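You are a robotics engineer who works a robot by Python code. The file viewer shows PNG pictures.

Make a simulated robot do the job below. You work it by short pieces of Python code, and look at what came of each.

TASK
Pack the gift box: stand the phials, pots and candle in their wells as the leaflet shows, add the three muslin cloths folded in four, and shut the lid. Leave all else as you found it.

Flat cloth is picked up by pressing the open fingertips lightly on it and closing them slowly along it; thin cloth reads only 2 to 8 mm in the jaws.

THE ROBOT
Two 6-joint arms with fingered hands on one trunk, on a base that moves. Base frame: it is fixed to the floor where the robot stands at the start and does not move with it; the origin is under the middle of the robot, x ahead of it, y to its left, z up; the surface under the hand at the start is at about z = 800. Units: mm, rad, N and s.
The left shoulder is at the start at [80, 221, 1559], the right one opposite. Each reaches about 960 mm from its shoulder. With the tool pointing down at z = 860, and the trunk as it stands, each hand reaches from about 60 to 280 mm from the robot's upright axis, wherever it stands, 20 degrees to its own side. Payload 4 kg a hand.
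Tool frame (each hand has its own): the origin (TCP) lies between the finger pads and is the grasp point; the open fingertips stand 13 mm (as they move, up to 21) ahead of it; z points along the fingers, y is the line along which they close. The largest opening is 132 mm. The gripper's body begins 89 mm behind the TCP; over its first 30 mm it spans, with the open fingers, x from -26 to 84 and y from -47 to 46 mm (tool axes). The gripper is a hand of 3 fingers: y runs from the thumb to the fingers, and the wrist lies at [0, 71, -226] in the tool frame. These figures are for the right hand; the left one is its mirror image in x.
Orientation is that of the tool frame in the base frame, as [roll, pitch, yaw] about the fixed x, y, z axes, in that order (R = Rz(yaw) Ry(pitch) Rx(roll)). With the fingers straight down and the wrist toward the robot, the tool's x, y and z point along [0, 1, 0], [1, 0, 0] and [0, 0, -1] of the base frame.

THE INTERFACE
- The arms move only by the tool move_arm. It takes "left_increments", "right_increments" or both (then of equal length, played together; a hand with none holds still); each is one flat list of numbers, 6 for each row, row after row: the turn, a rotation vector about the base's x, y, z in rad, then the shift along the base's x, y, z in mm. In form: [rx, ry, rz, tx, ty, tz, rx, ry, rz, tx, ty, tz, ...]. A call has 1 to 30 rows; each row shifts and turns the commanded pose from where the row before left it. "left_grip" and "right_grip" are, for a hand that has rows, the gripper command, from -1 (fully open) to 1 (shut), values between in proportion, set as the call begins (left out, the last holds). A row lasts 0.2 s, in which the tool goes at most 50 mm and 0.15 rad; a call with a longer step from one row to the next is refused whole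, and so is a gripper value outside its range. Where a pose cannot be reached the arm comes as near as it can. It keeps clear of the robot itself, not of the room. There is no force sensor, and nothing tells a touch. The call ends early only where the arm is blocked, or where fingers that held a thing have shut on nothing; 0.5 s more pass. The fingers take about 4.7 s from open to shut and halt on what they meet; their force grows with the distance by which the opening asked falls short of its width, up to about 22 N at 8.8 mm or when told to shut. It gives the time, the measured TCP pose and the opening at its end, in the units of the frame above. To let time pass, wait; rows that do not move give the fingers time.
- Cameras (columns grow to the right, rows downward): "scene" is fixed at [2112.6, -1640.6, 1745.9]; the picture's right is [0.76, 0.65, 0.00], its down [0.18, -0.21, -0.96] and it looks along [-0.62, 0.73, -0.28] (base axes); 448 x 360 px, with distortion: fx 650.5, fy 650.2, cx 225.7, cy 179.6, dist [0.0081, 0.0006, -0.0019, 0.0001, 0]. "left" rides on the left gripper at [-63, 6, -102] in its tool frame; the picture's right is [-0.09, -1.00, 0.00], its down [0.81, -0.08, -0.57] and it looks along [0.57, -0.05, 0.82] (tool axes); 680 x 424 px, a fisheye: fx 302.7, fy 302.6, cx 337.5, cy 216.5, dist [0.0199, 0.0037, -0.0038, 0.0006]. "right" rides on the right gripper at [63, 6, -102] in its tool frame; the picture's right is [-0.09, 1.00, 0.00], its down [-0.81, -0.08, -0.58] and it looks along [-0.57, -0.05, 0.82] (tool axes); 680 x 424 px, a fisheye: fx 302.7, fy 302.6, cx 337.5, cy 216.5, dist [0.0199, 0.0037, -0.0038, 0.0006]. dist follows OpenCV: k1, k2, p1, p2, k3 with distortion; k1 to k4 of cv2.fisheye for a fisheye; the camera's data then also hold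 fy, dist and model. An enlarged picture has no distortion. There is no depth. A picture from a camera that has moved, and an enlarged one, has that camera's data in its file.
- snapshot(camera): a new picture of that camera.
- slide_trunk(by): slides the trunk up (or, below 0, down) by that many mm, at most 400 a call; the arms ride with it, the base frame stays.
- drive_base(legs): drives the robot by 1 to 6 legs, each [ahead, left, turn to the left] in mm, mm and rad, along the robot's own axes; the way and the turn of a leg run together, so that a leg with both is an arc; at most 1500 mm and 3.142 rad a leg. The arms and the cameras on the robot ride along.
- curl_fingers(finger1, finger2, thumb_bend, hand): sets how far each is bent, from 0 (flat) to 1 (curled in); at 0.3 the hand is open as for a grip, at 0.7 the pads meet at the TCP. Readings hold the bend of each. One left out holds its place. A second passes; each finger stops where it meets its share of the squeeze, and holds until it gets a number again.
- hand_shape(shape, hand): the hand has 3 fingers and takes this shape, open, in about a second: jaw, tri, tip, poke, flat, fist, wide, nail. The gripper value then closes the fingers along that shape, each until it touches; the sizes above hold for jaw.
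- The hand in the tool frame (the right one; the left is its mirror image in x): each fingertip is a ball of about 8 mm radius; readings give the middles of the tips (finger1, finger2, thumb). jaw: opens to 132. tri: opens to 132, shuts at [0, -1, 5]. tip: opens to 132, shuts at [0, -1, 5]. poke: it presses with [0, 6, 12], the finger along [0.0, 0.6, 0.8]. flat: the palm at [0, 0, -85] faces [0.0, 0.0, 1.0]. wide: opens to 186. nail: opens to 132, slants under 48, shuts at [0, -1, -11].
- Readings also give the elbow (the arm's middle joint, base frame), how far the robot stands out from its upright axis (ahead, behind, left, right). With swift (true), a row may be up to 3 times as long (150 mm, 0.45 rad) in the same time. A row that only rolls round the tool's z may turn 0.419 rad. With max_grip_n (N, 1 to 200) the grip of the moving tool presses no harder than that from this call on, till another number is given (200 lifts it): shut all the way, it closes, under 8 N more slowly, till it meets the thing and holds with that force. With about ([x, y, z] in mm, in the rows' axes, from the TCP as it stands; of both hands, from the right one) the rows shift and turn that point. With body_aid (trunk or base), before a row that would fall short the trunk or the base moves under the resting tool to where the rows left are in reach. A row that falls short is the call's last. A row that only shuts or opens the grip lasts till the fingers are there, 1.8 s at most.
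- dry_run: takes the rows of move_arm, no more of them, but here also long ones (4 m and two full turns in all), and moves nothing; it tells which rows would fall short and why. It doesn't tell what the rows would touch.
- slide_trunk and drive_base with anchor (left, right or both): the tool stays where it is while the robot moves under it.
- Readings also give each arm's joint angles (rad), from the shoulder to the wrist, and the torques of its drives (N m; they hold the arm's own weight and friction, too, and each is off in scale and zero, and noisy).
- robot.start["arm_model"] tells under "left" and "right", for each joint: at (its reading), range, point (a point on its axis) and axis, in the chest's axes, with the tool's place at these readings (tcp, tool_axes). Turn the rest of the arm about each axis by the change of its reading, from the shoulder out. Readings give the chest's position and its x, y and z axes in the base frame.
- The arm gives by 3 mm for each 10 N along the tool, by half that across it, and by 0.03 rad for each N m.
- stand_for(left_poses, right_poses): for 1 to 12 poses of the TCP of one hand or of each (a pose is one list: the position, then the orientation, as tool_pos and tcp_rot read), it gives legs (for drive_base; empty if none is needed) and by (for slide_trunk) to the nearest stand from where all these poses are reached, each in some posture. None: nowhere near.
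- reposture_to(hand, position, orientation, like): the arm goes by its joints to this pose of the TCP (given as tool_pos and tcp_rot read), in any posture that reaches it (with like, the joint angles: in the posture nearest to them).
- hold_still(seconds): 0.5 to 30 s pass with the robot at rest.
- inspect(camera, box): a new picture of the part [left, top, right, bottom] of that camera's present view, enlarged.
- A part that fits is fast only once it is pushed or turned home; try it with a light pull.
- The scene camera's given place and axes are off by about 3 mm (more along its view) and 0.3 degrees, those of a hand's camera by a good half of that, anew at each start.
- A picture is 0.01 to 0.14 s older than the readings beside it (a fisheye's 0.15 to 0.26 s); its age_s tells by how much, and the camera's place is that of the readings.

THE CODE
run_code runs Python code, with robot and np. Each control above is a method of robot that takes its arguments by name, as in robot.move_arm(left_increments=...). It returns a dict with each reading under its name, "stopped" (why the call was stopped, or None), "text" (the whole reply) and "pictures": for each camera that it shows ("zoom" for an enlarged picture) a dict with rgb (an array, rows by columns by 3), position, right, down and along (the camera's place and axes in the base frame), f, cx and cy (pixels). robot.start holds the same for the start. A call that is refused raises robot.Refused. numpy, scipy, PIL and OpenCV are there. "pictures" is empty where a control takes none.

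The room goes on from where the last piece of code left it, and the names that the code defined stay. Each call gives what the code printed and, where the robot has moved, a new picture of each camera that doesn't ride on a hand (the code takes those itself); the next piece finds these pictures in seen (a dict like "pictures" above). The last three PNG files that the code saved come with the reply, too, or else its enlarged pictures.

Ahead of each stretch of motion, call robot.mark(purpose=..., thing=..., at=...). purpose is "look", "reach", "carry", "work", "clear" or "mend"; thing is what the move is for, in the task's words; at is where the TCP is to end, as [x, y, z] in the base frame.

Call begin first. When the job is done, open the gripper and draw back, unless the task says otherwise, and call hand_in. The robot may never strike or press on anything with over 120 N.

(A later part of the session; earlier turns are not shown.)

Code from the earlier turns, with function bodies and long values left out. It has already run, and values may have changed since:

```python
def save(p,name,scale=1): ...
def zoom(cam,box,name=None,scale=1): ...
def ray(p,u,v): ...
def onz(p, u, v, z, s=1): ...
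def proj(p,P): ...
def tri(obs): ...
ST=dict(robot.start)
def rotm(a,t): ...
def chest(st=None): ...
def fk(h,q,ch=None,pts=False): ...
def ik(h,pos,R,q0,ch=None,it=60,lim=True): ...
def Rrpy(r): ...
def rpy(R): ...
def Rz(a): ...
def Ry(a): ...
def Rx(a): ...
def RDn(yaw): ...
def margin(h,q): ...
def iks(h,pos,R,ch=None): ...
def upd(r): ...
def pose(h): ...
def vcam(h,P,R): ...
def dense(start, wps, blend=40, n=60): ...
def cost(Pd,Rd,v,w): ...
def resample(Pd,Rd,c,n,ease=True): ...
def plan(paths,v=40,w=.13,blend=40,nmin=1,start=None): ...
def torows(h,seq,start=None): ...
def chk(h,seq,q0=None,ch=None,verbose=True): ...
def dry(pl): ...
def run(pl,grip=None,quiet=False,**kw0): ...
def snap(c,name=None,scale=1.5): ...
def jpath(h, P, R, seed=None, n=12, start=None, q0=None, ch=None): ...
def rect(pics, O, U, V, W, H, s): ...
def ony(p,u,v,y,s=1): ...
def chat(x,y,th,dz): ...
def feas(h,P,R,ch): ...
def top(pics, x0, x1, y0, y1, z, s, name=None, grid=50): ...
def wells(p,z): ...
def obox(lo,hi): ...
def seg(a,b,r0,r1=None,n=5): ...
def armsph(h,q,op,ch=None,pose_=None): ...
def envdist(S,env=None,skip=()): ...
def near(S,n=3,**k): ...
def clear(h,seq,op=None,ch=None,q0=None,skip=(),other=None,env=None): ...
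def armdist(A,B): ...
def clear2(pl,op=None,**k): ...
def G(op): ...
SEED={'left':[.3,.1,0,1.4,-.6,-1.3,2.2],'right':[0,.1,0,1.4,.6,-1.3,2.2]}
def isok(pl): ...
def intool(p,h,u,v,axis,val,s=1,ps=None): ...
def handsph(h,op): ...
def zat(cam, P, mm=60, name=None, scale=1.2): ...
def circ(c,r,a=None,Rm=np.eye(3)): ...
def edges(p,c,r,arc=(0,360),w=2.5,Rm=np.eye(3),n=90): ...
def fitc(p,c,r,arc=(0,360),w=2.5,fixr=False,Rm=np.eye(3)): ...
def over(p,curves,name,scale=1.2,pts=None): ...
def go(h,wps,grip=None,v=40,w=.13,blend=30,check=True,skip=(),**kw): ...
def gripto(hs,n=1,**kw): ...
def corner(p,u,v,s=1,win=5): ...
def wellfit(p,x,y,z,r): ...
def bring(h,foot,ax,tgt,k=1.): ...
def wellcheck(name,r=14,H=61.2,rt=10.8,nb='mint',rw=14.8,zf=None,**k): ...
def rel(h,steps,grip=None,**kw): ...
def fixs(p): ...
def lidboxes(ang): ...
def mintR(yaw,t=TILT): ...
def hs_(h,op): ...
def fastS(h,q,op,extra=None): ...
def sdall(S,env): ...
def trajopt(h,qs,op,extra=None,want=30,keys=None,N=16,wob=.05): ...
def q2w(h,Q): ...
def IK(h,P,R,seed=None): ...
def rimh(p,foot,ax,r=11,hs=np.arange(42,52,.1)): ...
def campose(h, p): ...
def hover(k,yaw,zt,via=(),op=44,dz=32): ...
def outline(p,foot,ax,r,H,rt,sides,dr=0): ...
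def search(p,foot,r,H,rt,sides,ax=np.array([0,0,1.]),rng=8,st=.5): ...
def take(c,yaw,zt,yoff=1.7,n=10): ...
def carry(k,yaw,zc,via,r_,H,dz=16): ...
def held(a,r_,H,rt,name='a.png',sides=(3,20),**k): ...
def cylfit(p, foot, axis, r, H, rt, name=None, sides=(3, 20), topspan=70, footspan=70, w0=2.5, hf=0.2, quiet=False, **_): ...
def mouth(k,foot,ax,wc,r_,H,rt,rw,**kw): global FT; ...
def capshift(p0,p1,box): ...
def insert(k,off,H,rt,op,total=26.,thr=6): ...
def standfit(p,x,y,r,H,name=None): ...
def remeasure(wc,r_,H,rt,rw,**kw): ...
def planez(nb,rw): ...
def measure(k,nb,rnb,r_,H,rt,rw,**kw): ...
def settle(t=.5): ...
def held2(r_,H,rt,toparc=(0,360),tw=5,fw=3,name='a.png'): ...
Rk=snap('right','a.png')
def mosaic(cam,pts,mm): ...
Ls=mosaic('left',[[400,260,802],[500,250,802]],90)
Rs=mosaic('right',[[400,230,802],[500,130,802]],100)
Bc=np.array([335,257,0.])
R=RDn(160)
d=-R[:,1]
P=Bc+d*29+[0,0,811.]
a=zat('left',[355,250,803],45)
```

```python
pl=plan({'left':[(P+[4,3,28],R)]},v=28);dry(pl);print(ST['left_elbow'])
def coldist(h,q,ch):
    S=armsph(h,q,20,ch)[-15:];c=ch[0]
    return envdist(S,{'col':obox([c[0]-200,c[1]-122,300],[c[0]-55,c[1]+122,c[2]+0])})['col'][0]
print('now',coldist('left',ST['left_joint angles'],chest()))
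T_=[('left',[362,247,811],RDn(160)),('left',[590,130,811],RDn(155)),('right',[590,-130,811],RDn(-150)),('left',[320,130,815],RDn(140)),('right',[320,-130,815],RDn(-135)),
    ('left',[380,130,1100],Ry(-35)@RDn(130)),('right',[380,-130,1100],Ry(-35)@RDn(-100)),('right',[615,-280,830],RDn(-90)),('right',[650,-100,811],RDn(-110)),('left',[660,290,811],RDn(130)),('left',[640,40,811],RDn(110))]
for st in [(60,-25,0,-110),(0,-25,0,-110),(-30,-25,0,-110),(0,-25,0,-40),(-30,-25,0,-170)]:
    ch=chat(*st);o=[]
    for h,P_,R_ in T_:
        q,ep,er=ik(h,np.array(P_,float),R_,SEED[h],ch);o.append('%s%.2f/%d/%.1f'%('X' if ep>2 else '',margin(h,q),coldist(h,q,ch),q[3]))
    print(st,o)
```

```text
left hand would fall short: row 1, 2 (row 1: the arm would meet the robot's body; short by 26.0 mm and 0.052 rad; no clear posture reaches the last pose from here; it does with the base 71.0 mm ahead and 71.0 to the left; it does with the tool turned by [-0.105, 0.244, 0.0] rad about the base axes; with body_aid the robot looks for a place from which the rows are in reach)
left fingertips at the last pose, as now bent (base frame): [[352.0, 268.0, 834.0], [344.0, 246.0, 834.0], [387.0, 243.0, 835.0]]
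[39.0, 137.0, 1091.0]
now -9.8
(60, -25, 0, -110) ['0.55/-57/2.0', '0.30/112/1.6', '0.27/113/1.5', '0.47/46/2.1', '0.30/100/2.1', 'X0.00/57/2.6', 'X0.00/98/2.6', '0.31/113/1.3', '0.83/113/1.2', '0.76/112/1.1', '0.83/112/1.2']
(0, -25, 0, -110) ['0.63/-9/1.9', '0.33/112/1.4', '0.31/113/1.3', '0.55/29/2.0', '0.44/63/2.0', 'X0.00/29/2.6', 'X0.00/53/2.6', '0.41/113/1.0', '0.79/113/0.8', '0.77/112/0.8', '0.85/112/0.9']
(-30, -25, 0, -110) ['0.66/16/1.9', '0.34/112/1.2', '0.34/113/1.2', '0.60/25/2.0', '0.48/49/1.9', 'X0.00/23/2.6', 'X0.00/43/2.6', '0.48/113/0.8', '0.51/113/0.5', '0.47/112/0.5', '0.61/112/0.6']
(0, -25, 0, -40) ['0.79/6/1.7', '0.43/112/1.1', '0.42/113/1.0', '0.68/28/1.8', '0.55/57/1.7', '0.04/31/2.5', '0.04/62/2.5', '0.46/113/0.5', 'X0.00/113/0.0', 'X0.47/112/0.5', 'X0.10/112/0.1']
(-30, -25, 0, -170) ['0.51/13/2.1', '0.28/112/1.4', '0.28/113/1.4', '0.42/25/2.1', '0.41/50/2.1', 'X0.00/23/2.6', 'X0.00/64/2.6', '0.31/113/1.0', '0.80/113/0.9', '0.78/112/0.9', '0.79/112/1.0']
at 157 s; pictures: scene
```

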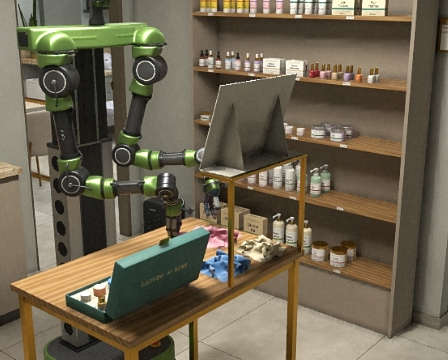

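```python
robot.mark(purpose='reach',thing='pink cloth, near left corner',at=P.tolist())
r=upd(robot.drive_base(legs=[[-80,0,0]],anchor='both'));print(r['stopped'],r['robot x, y, heading'],r['left_tool_pos'],r['right_tool_pos'])
go('left',[(P+[2,2,28],R)],v=28);settle()
a=zat('left',[355,250,803],45);top([a],315,405,205,295,801,9,'a.png',grid=10)
Rk=zat('right',[350,250,803],60,'b.png')
print(ST['left_fingertips'],ST['left_joint torques'])
```

```text
None [-17.3, -28.0, -0.002] [407.6, 275.4, 861.6] [417.0, 44.5, 834.7]
left rows 2 min margin 0.59 max joint step 0.08 bad [] q_end [ 0.32 -0.35  1.98  0.47 -1.09  2.37]
   clearance [('table', (26.0, 'row1', 's0')), ('shelf', (324.8, 'row0', 's31')), ('leaflet', (332.6, 'row0', 's31')), ('post2', (381.0, 'row0', 's46'))]
left t 160.1 at [363.9 249.  839.6] err [-0.35 -0.08  0.6 ] rot err 0.005 open 25.8 q [ 0.33 -0.36  1.99  0.46 -1.1   2.37]
[[-12.0, 19.4, 5.1], [12.0, 20.5, 5.2], [0.2, -20.5, 3.7]] [-0.45, 2.7, 0.24, 7.17, 0.48, 0.18, 0.03]
at 161 s; pictures: scene, a.png, b.png
```

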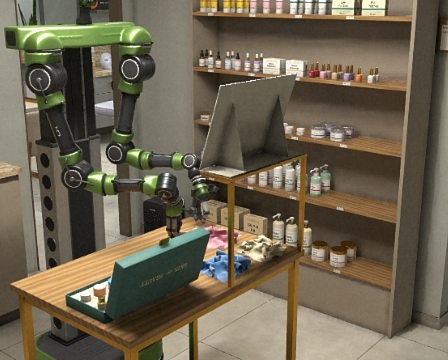

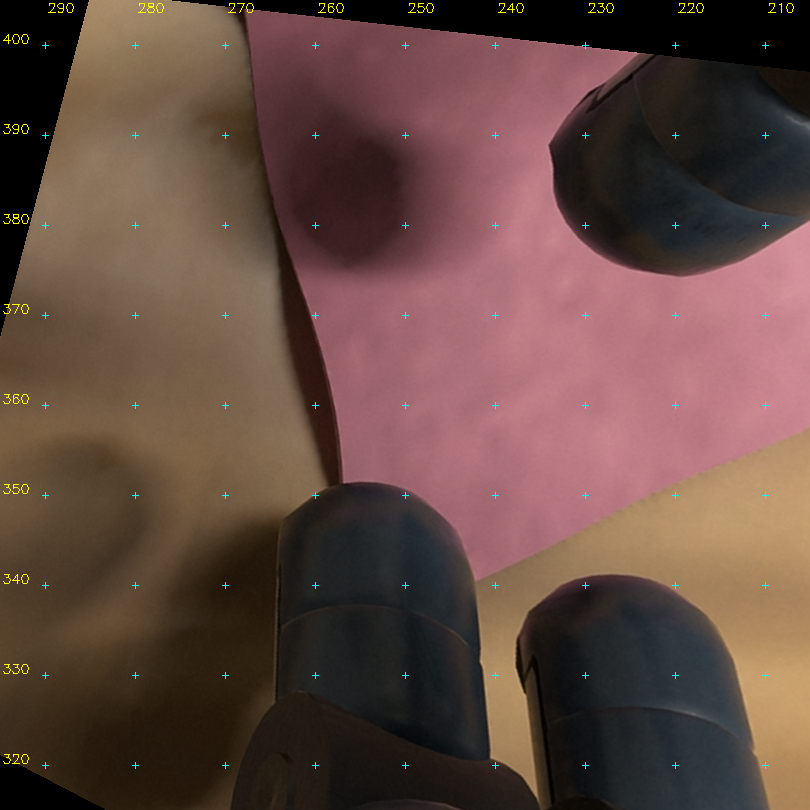

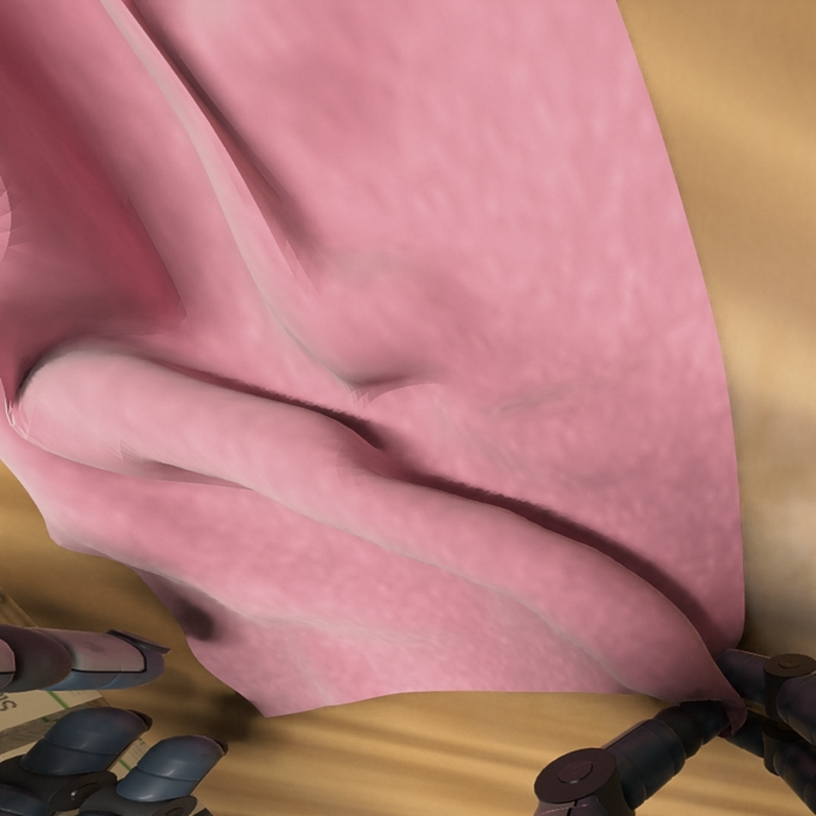

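```python
P=np.array([366,242.5,811.5])
go('left',[(P+[0,0,9],R),(P,R)],v=12,blend=5,check=False);print(ST['left_joint torques'])
a=zat('left',P+[0,0,-8],42,'a.png',1.2)
gripto({'left':1},n=6);settle();print(ST['left_fingertips'])
a=zat('left',P+[0,0,-8],42,'b.png',1.2);Rk=zat('right',P,50,'c.png')
```

```text
left t 162.0 at [366.8 242.6 814.2] err [0.8 0.1 2.7] rot err 0.006 open 25.6 q [ 0.3  -0.35  1.91  0.48 -1.02  2.34]
[-1.03, 0.71, 0.52, 4.65, 0.28, -0.09, 0.08]
left t 164.4 opening 2.9 tips [[-12.3, 4.0, 2.9], [11.9, 3.5, 2.6], [-0.2, -1.4, -0.7]] at [366.1, 242.3, 812.2] None
[[-12.5, 3.4, 3.4], [11.5, 2.3, 3.3], [-0.2, -1.4, -0.7]]
at 165 s; pictures: scene, a.png, b.png, c.png
```

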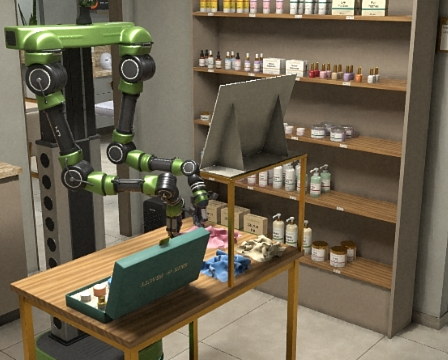

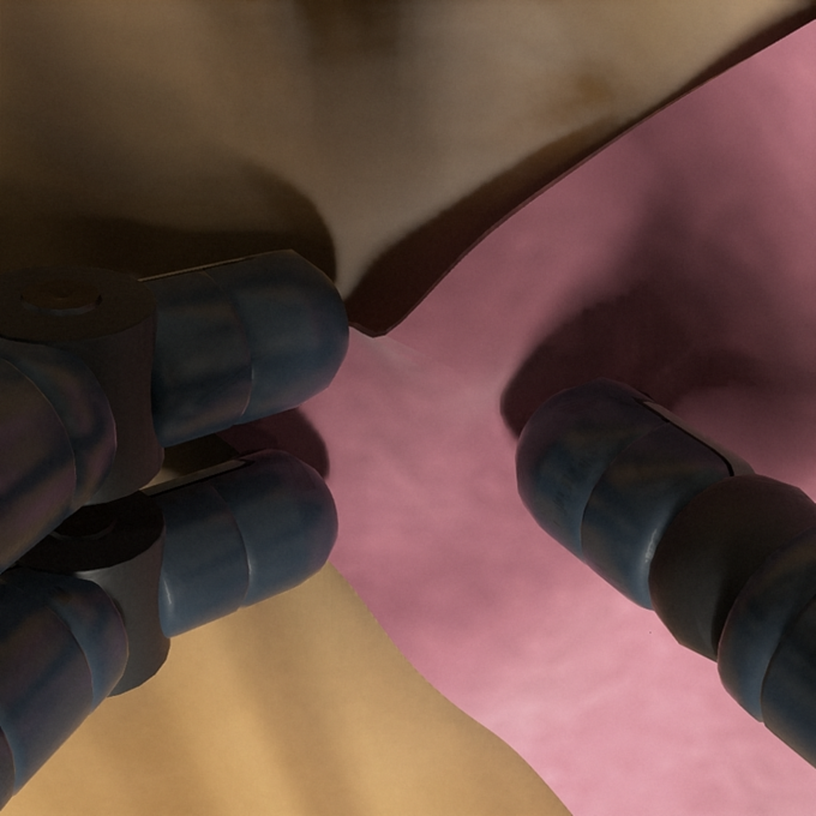

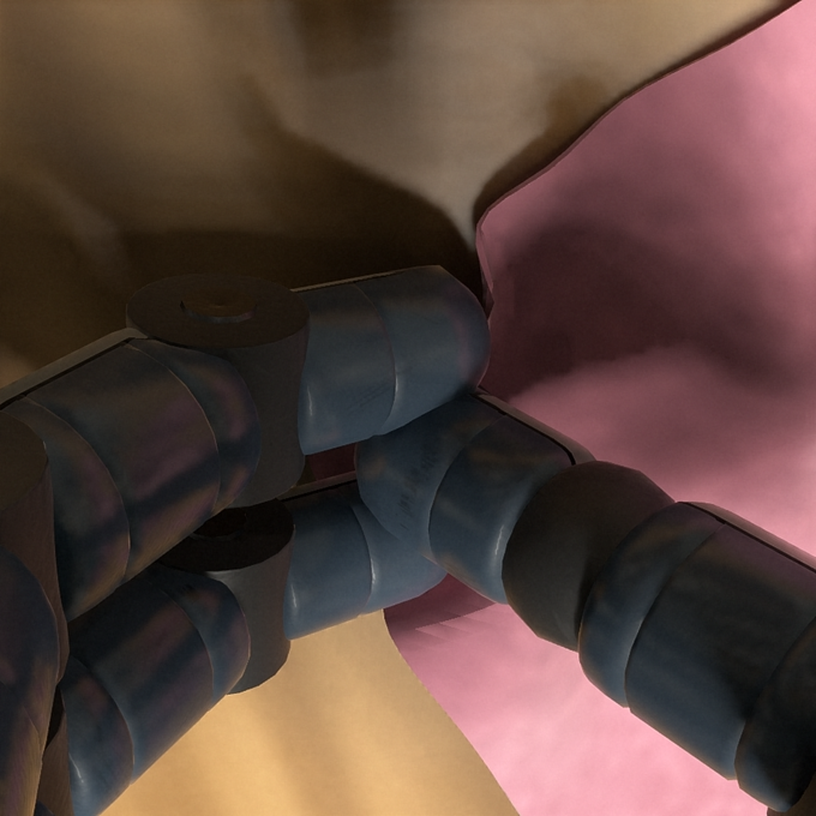

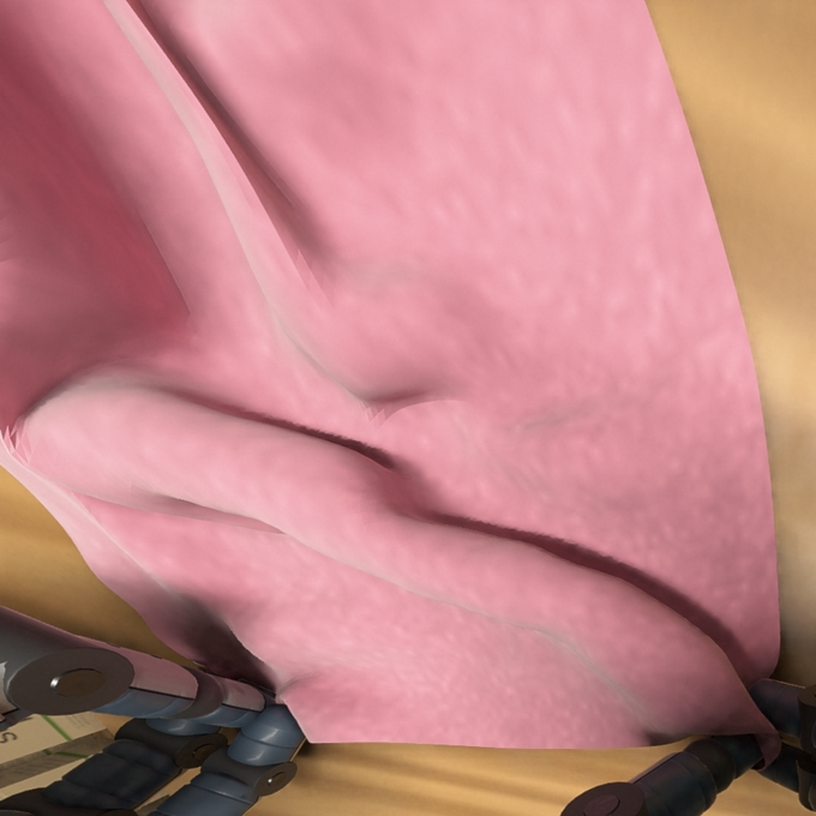

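```python
robot.mark(purpose='mend',thing='pink cloth, near left corner',at=[368,243,830])
rel('left',[[0,0,3.5],[0,0,0],[0,0,0],[0,0,0],[0,0,0],[0,0,6],[1,0,9]],grip=G(38));settle()
a=zat('left',[360,247,803],45,'a.png');top([a],315,415,195,295,801,8,'b.png',grid=10)
Rk=zat('right',[360,247,803],60,'c.png');print(ST['left_fingertips'],ST['left_tcp_rot'])
```

```text
left t 167.0 at [367.0, 242.2, 829.6] rot [-3.138, -0.003, -1.922] open 36.7 None
[[-11.8, 26.4, 5.1], [12.3, 27.5, 5.1], [0.6, -27.6, 3.3]] [-3.138, -0.003, -1.922]
at 168 s; pictures: scene, a.png, b.png, c.png
```

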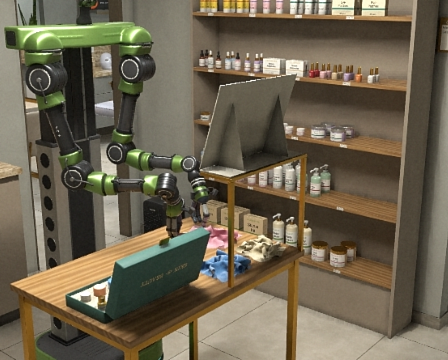

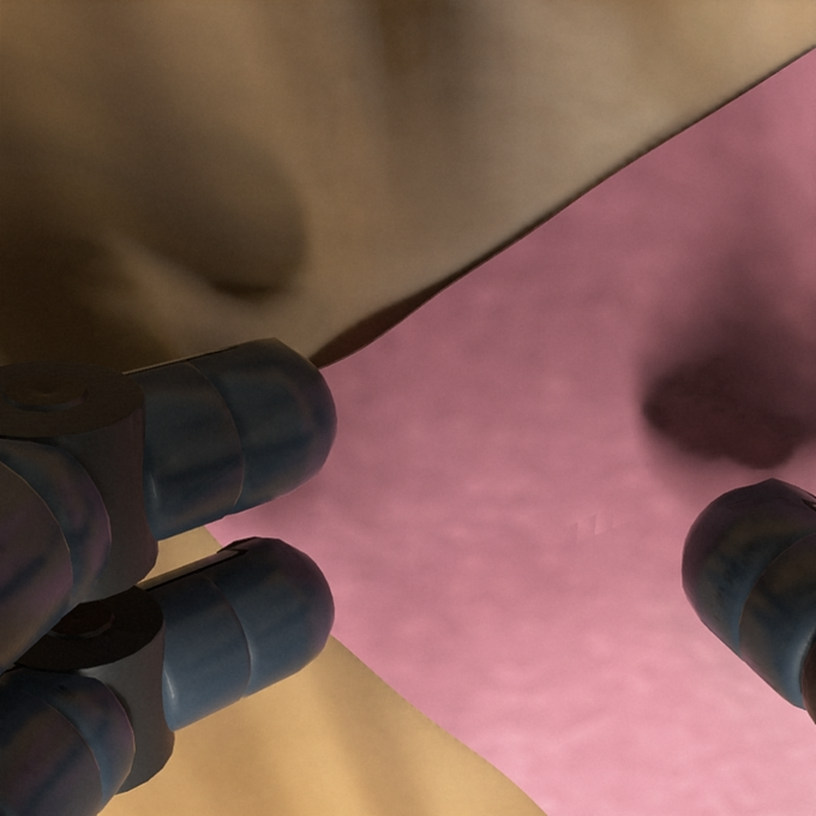

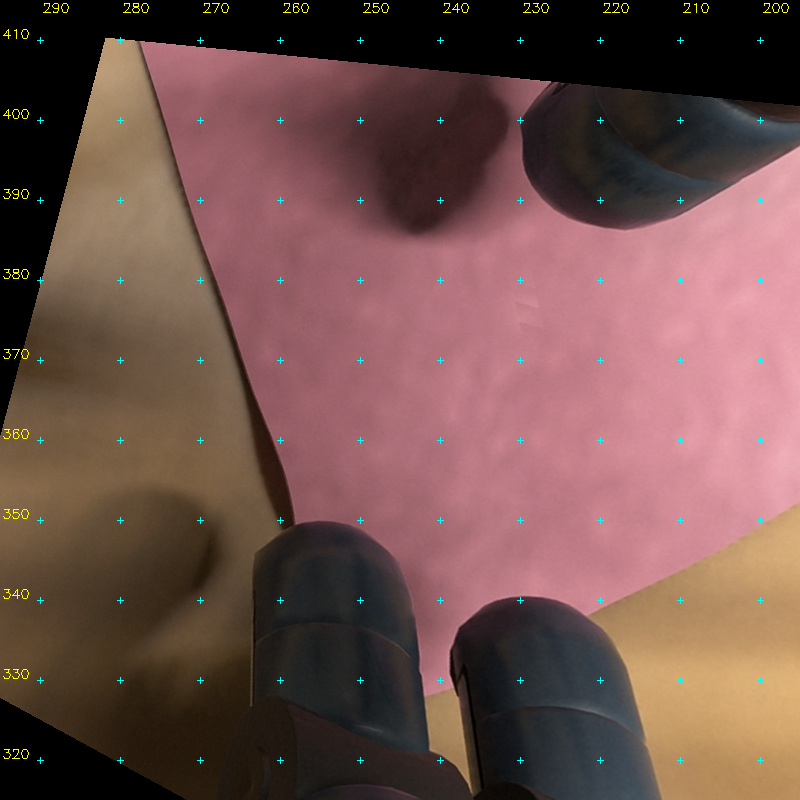

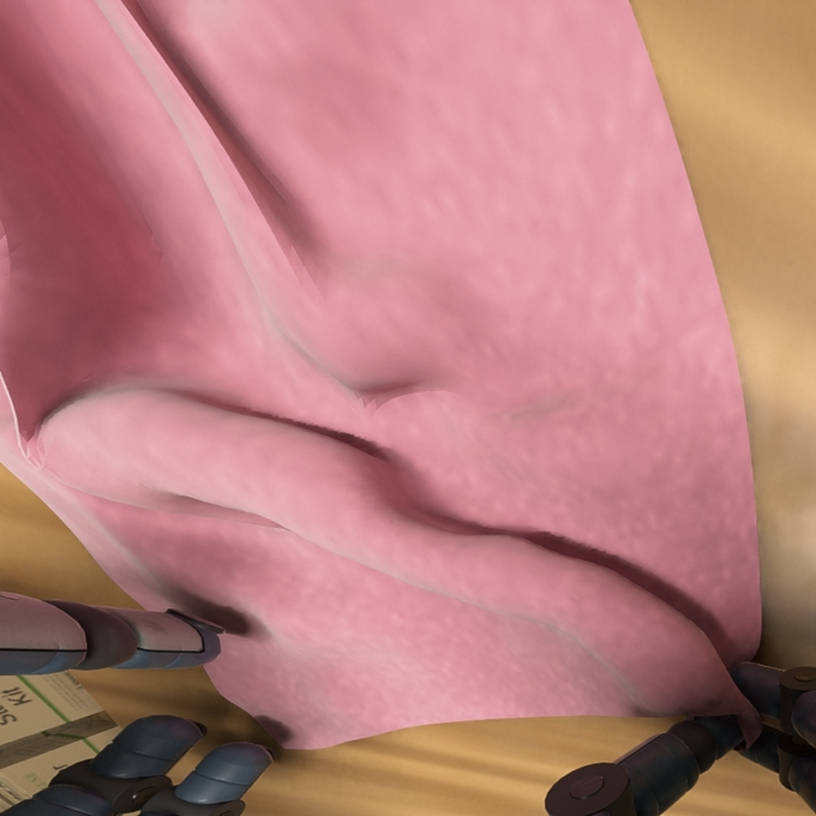

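```python
def RP(yaw,t=3.2): return RDn(yaw)@Rx(-t)
R=RP(160);P=np.array([362,239.5,812.])
robot.mark(purpose='reach',thing='pink cloth, near left corner',at=P.tolist())
go('left',[(P+[0,0,8],R),(P,R)],v=10,blend=5,check=False);settle();print(ST['left_joint torques'],ST['left_fingertips'])
a=zat('left',P+[0,0,-8],42,'a.png',1.2)
gripto({'left':G(10)},n=8,max_grip_n=7);settle();print(ST['left_fingertips'],ST['left_opening'])
a=zat('left',P+[0,0,-8],42,'b.png',1.2);Rk=zat('right',P,50,'c.png')
```

```text
left t 168.4 at [364.  240.  815.7] err [2.  0.5 3.7] rot err 0.011 open 37.4 q [ 0.26 -0.34  1.91  0.41 -1.05  2.43]
[-0.35, -0.59, 0.29, 4.36, 0.26, -0.46, 0.06] [[-11.8, 26.4, 5.1], [12.3, 27.5, 5.1], [0.3, -27.7, 3.1]]
left t 171.5 opening 6.7 tips [[-11.9, 10.5, 4.7], [11.8, 10.3, 4.9], [-0.7, -10.7, 3.0]] at [362.5, 239.7, 814.1] None
[[-12.1, 11.0, 4.9], [11.8, 10.3, 4.9], [-0.7, -10.7, 3.0]] 7.0
at 172 s; pictures: scene, a.png, b.png, c.png
```

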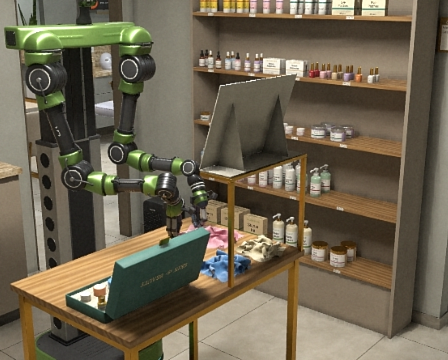

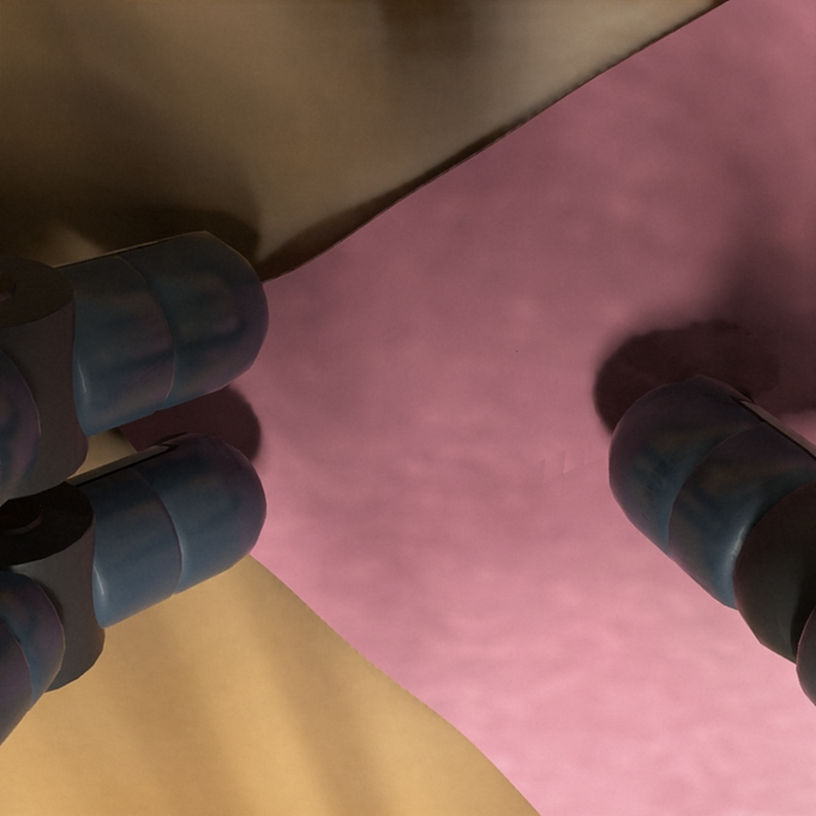

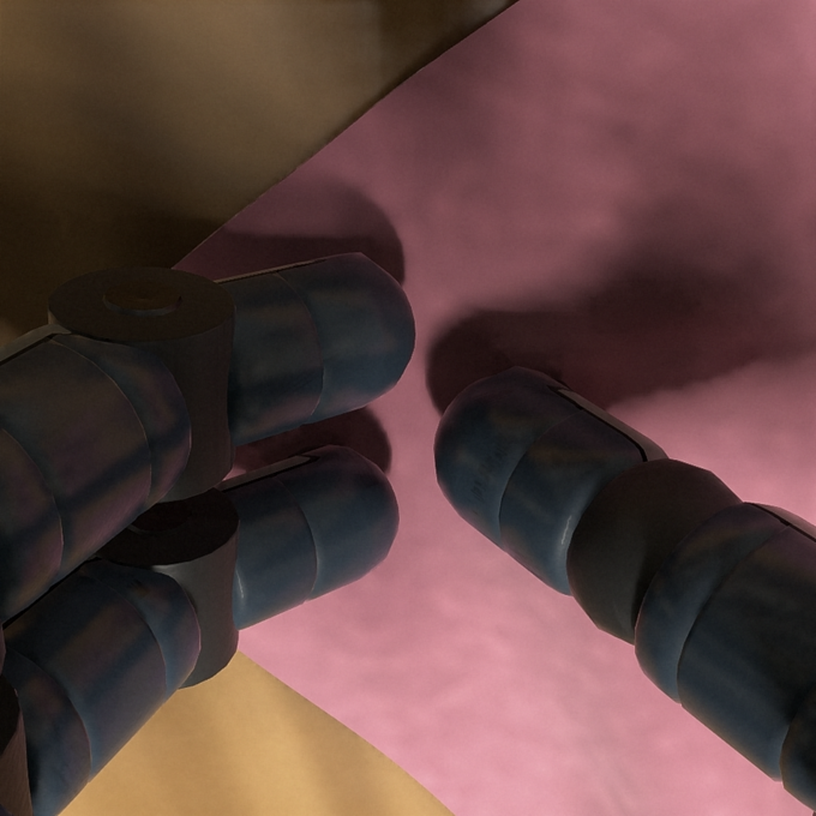

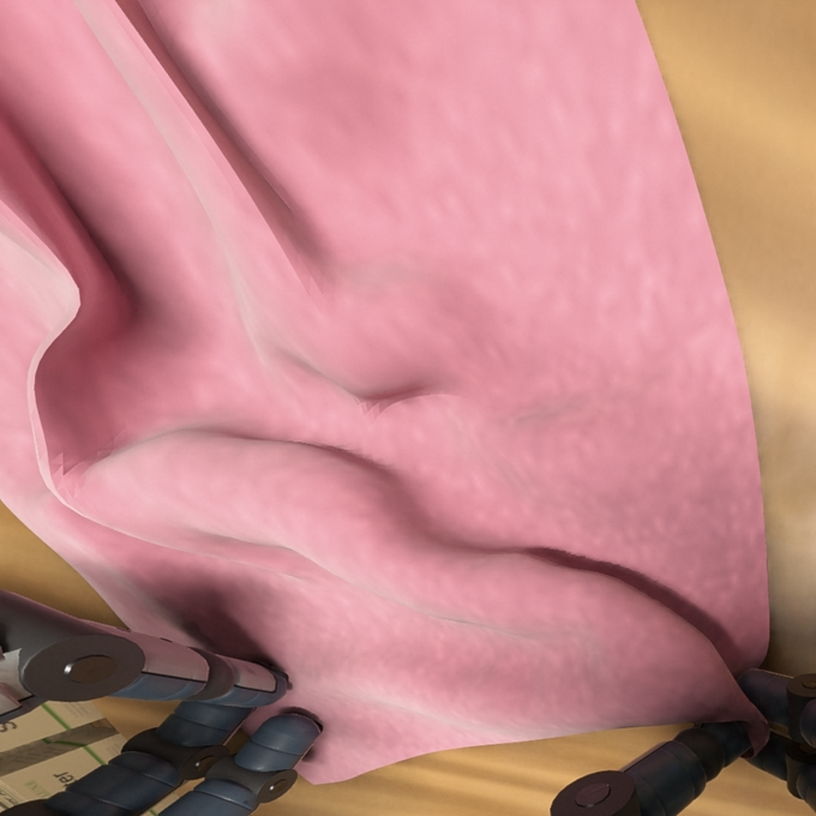

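```python
robot.mark(purpose='mend',thing='pink cloth, near left corner',at=[347,245,812])
def cmdmove(h,wps,grip=None,start=None,nmin=1,v=20,w=.1,blend=8,**kw):
    # rows counted from a given commanded pose (when the hand is pressed on something)
    pl=plan({h:wps},v=v,w=w,blend=blend,nmin=nmin,start={h:start});a={h+'_increments':torows(h,pl[h],start).ravel().tolist()}
    if grip is not None: a[h+'_grip']=float(grip)
    r=upd(robot.move_arm(**a,**kw));print(h,'t',r['t'],'at',r[h+'_tool_pos'],'err',np.array(r[h+'_tool_pos'])-wps[-1][0],'open',r[h+'_opening'],r['stopped']);return r
Rn=RP(160,1.4)
cmdmove('left',[(P+[0,0,12],R)],start=(P,R),v=12,max_grip_n=200)
cmdmove('left',[(np.array([349,245,826.]),Rn)],start=(P+[0,0,12],R),grip=G(38),nmin=5);settle()
a=zat('left',[340,250,803],55,'a.png');top([a],290,400,195,305,801,8,'b.png',grid=10)
Rk=zat('right',[330,250,803],60,'c.png');print(ST['left_fingertips'],ST['left_tcp_rot'],rpy(Rn))
```

```text
left t 173.7 at [363.0, 239.7, 824.0] err [1.  0.2 0. ] open 8.7 None
left t 175.1 at [350.0, 245.2, 826.0] err [1.  0.2 0. ] open 37.0 None
[[-12.8, 26.6, 5.1], [12.0, 27.8, 5.3], [-0.1, -28.2, 4.3]] [3.114, 0.002, -1.915] [3.1171580440618722, 0.0, -1.919862177193763]
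at 176 s; pictures: scene, a.png, b.png, c.png
```

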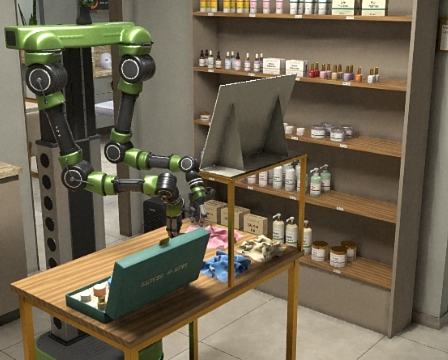

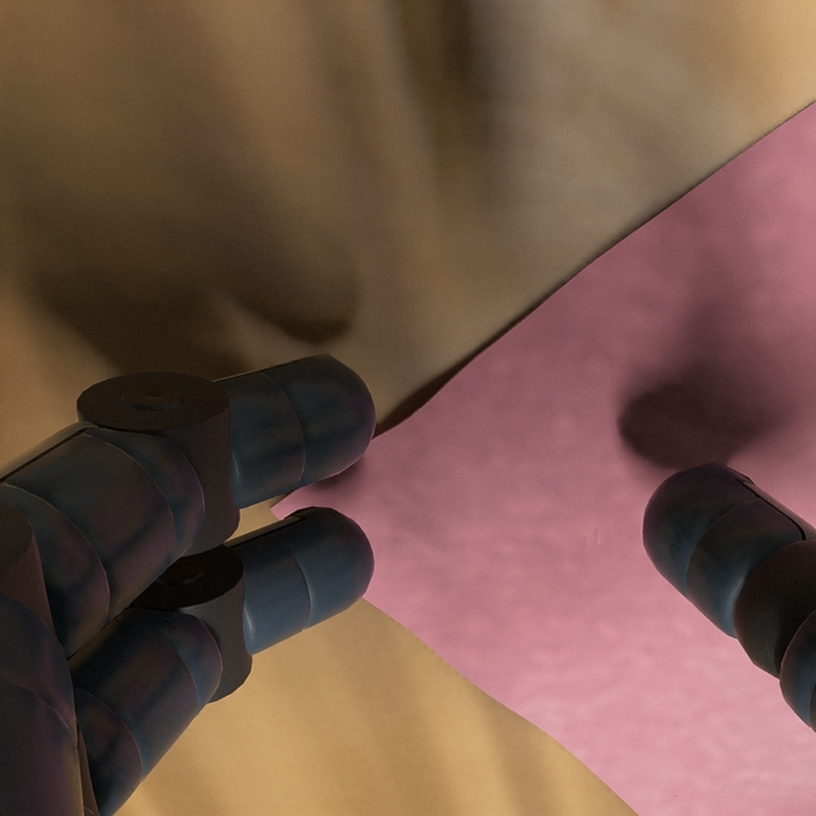

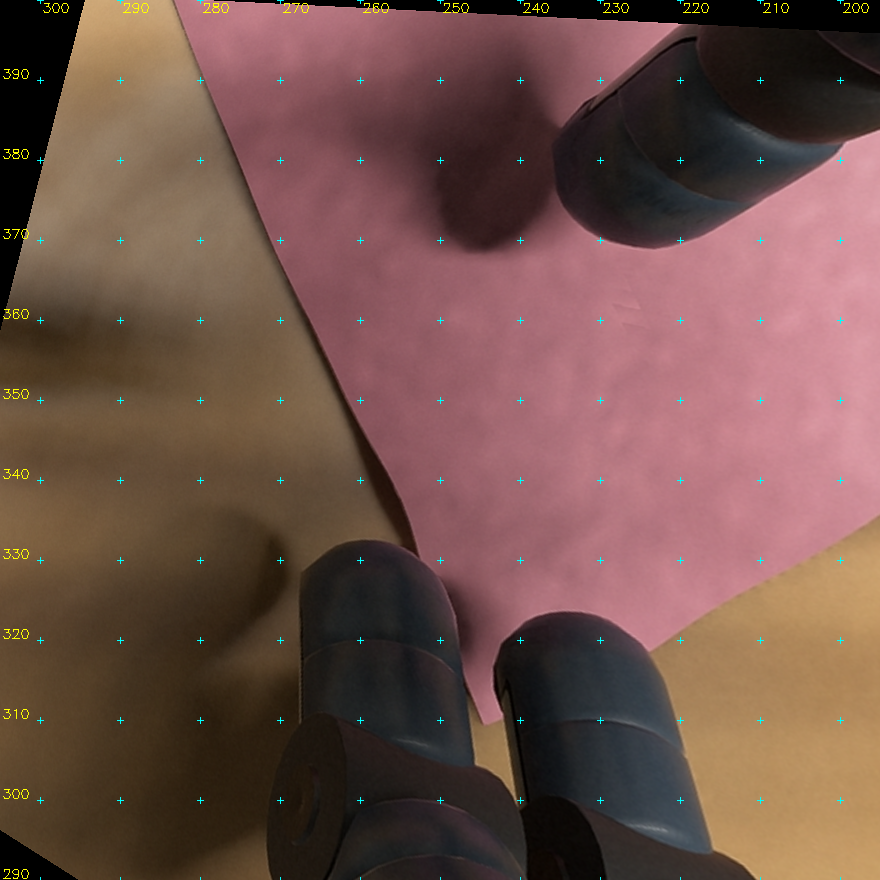

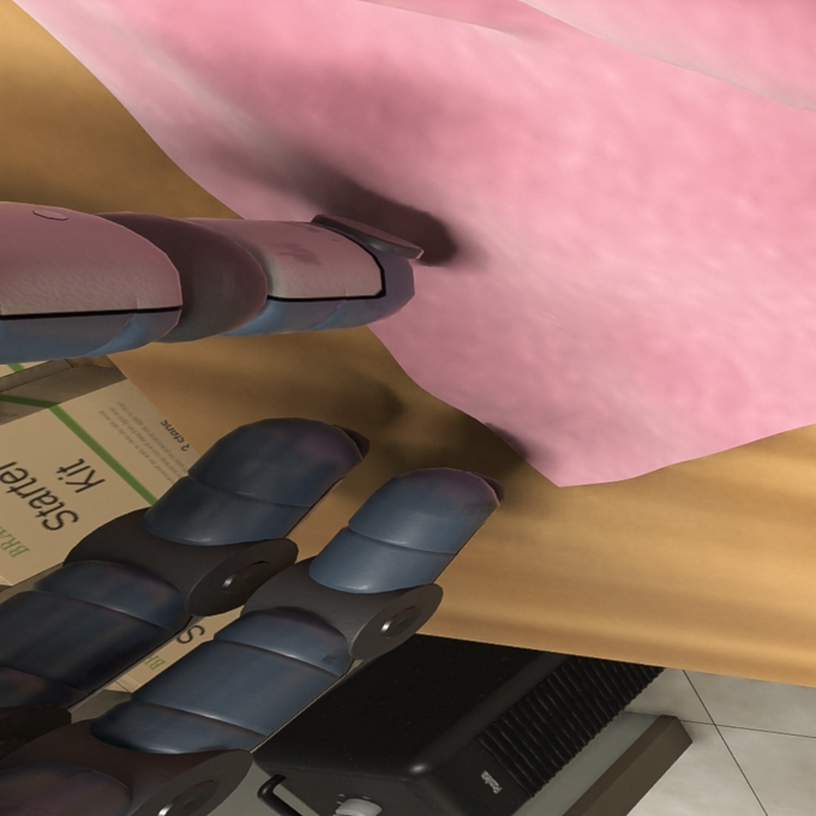

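```python
R=RP(160,1.4);P=np.array([352.5,229.7,810.])
robot.mark(purpose='reach',thing='pink cloth, near left corner',at=P.tolist())
go('left',[(P+[0,0,10],R),(P,R)],v=12,blend=3,check=False);print(ST['left_joint torques'],ST['left_fingertips'])
gripto({'left':G(14)},n=6,max_grip_n=200);settle();print(ST['left_fingertips'],ST['left_opening'])
a=zat('left',P+[0,0,-8],42,'b.png',1.2);Rk=zat('right',P,50,'c.png')
```

```text
left t 176.9 at [354.1 230.2 814.7] err [1.6 0.5 4.7] rot err 0.014 open 37.4 q [ 0.26 -0.39  1.94  0.44 -1.    2.41]
[-0.29, -1.74, 0.32, 3.28, 0.24, -0.51, 0.06] [[-12.8, 26.6, 5.1], [12.0, 27.8, 5.3], [0.2, -27.4, 4.2]]
left t 179.0 opening 7.4 tips [[-11.7, 8.1, 3.0], [12.1, 8.1, 4.2], [0.5, -8.8, 1.8]] at [353.5, 229.5, 813.0] None
[[-11.4, 7.6, 4.1], [11.9, 9.4, 3.3], [0.5, -8.8, 1.8]] 6.7
at 179 s; pictures: scene, b.png, c.png
```

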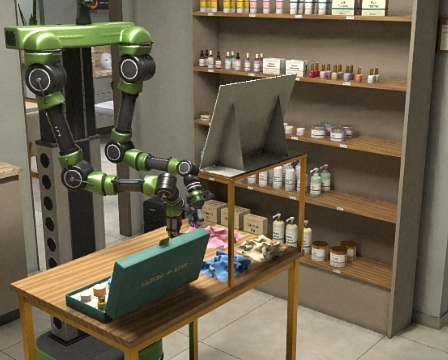

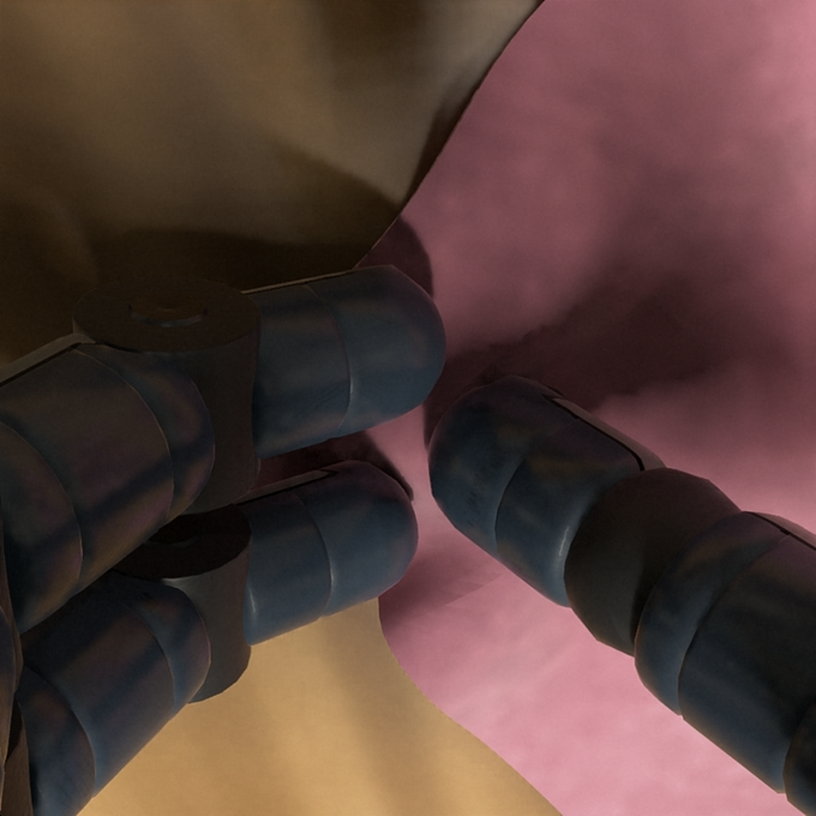

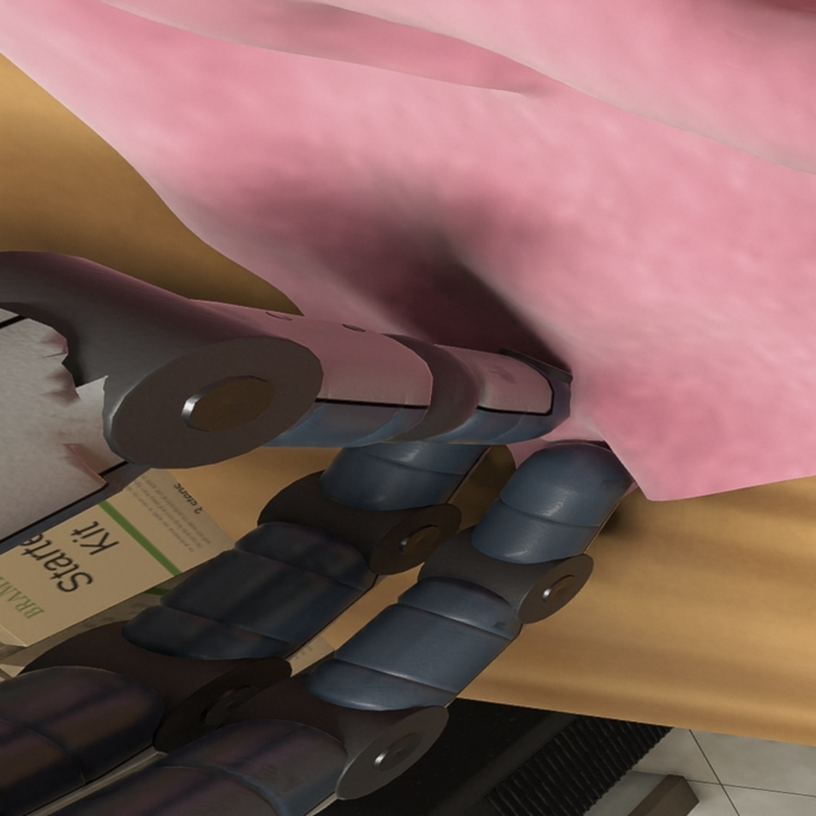

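```python
gripto({'left':1},n=3);print(ST['left_fingertips'])
a=zat('left',P+[0,0,-8],42,'a.png',1.2)
rel('left',[[0,0,5],[0,0,8],[0,0,12]]);settle();print(ST['left_fingertips'])
a=zat('left',P+[0,0,8],50,'b.png',1.2);Rk=zat('right',P+[0,0,10],50,'c.png')
```

```text
left t 180.4 opening 4.2 tips [[-11.9, 3.9, 2.1], [11.6, 3.3, 2.1], [-0.2, -1.3, -0.8]] at [352.8, 229.6, 811.4] None
[[-11.9, 3.9, 2.1], [11.6, 3.3, 2.1], [-0.2, -1.3, -0.8]]
left t 181.8 at [352.5, 229.7, 835.2] rot [3.121, -0.002, -1.916] open 3.6 None
[[-11.6, 3.1, 4.3], [12.0, 2.6, 4.1], [-0.1, -2.5, 1.4]]
at 182 s; pictures: scene, a.png, b.png, c.png
```

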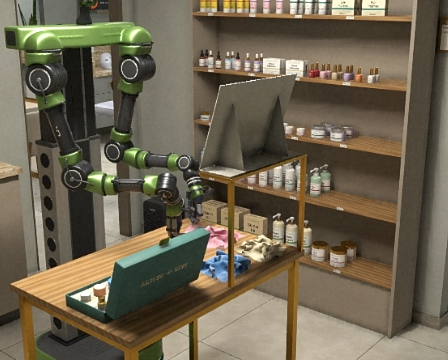

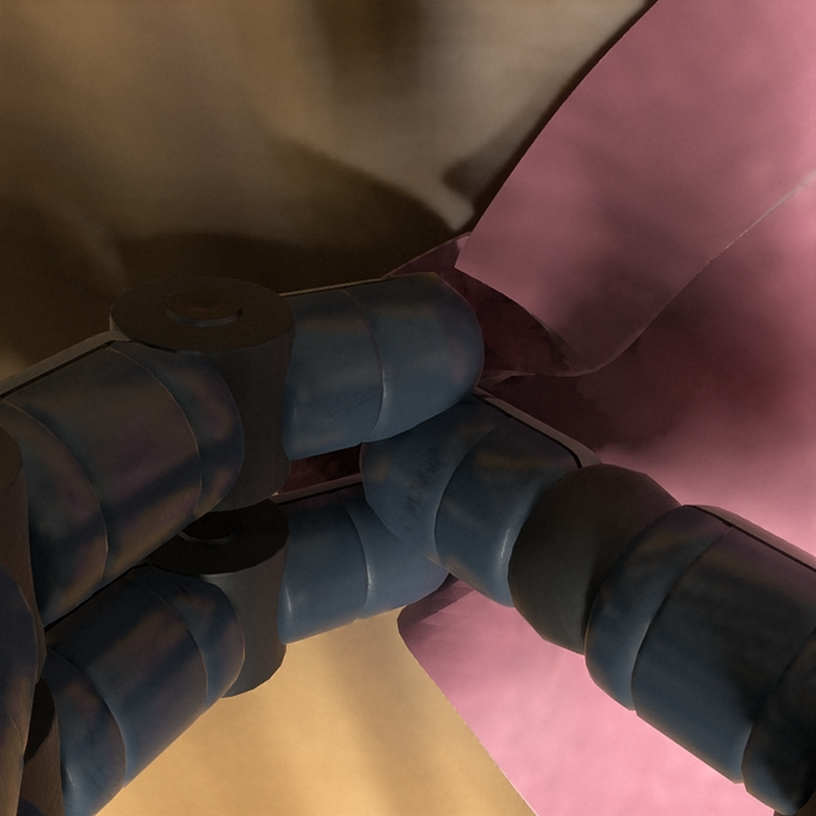

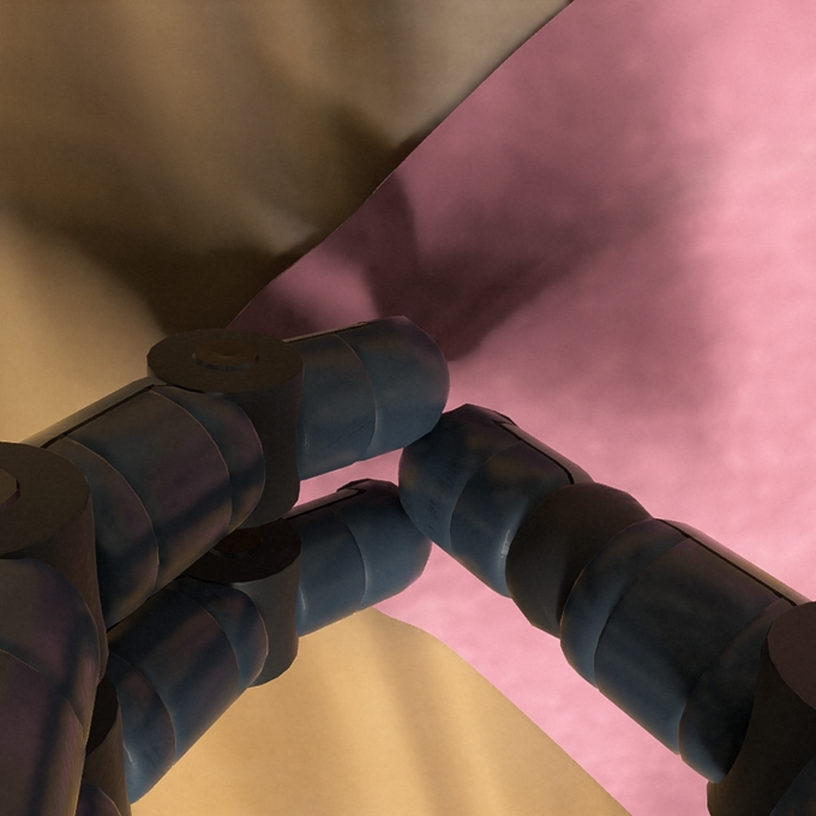

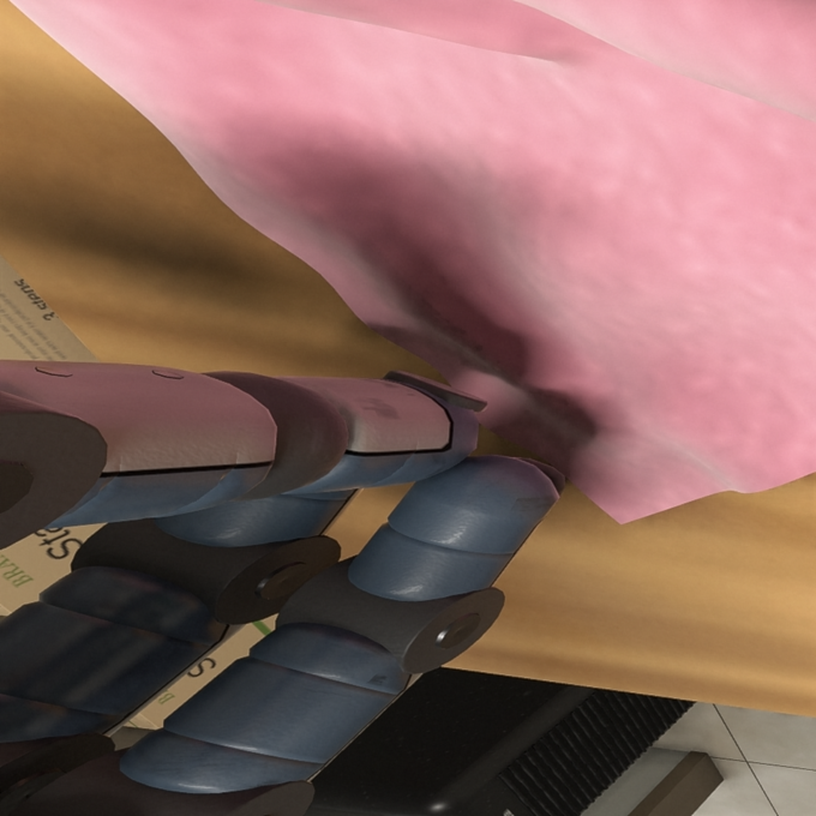

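```python
R=RP(115,.8);P=np.array([358,215,832.])
robot.mark(purpose='mend',thing='pink cloth, near left corner',at=[358,215,812])
pl=plan({'left':[(P,R)]},nmin=12);clear2(pl,72)
if isok(pl):
    run(pl,grip={'left':G(72)});settle()
    a=zat('left',[350,215,803],75,'a.png');top([snap('left'),a],280,440,140,300,801,6,'b.png',grid=10)
    Rk=zat('right',[340,220,803],80,'c.png');print(ST['left_fingertips'],ST['left_tcp_rot'],rpy(R))
```

```text
left rows 12 min margin 0.48 max joint step 0.08 bad [] q_end [ 0.3  -0.27  1.89  0.68 -1.53  1.71]
   clearance [('table', (18.4, 'row11', 's20')), ('shelf', (332.7, 'row11', 's44')), ('leaflet', (340.5, 'row11', 's49')), ('box f', (364.5, 'row11', 's25'))]
   between arms 57
left t 185.2 at [358.4 215.7 832. ] err [0.4 0.7 0. ] rot err 0.007 open 72.6 q [ 0.3  -0.28  1.91  0.68 -1.53  1.7 ]
[[-12.1, 44.9, 6.0], [11.5, 44.3, 4.8], [0.3, -44.6, 4.1]] [3.129, 0.003, -2.711] [3.1276300195738385, 2.220446049250313e-16, -2.7052603405912112]
at 186 s; pictures: scene, a.png, b.png, c.png
```

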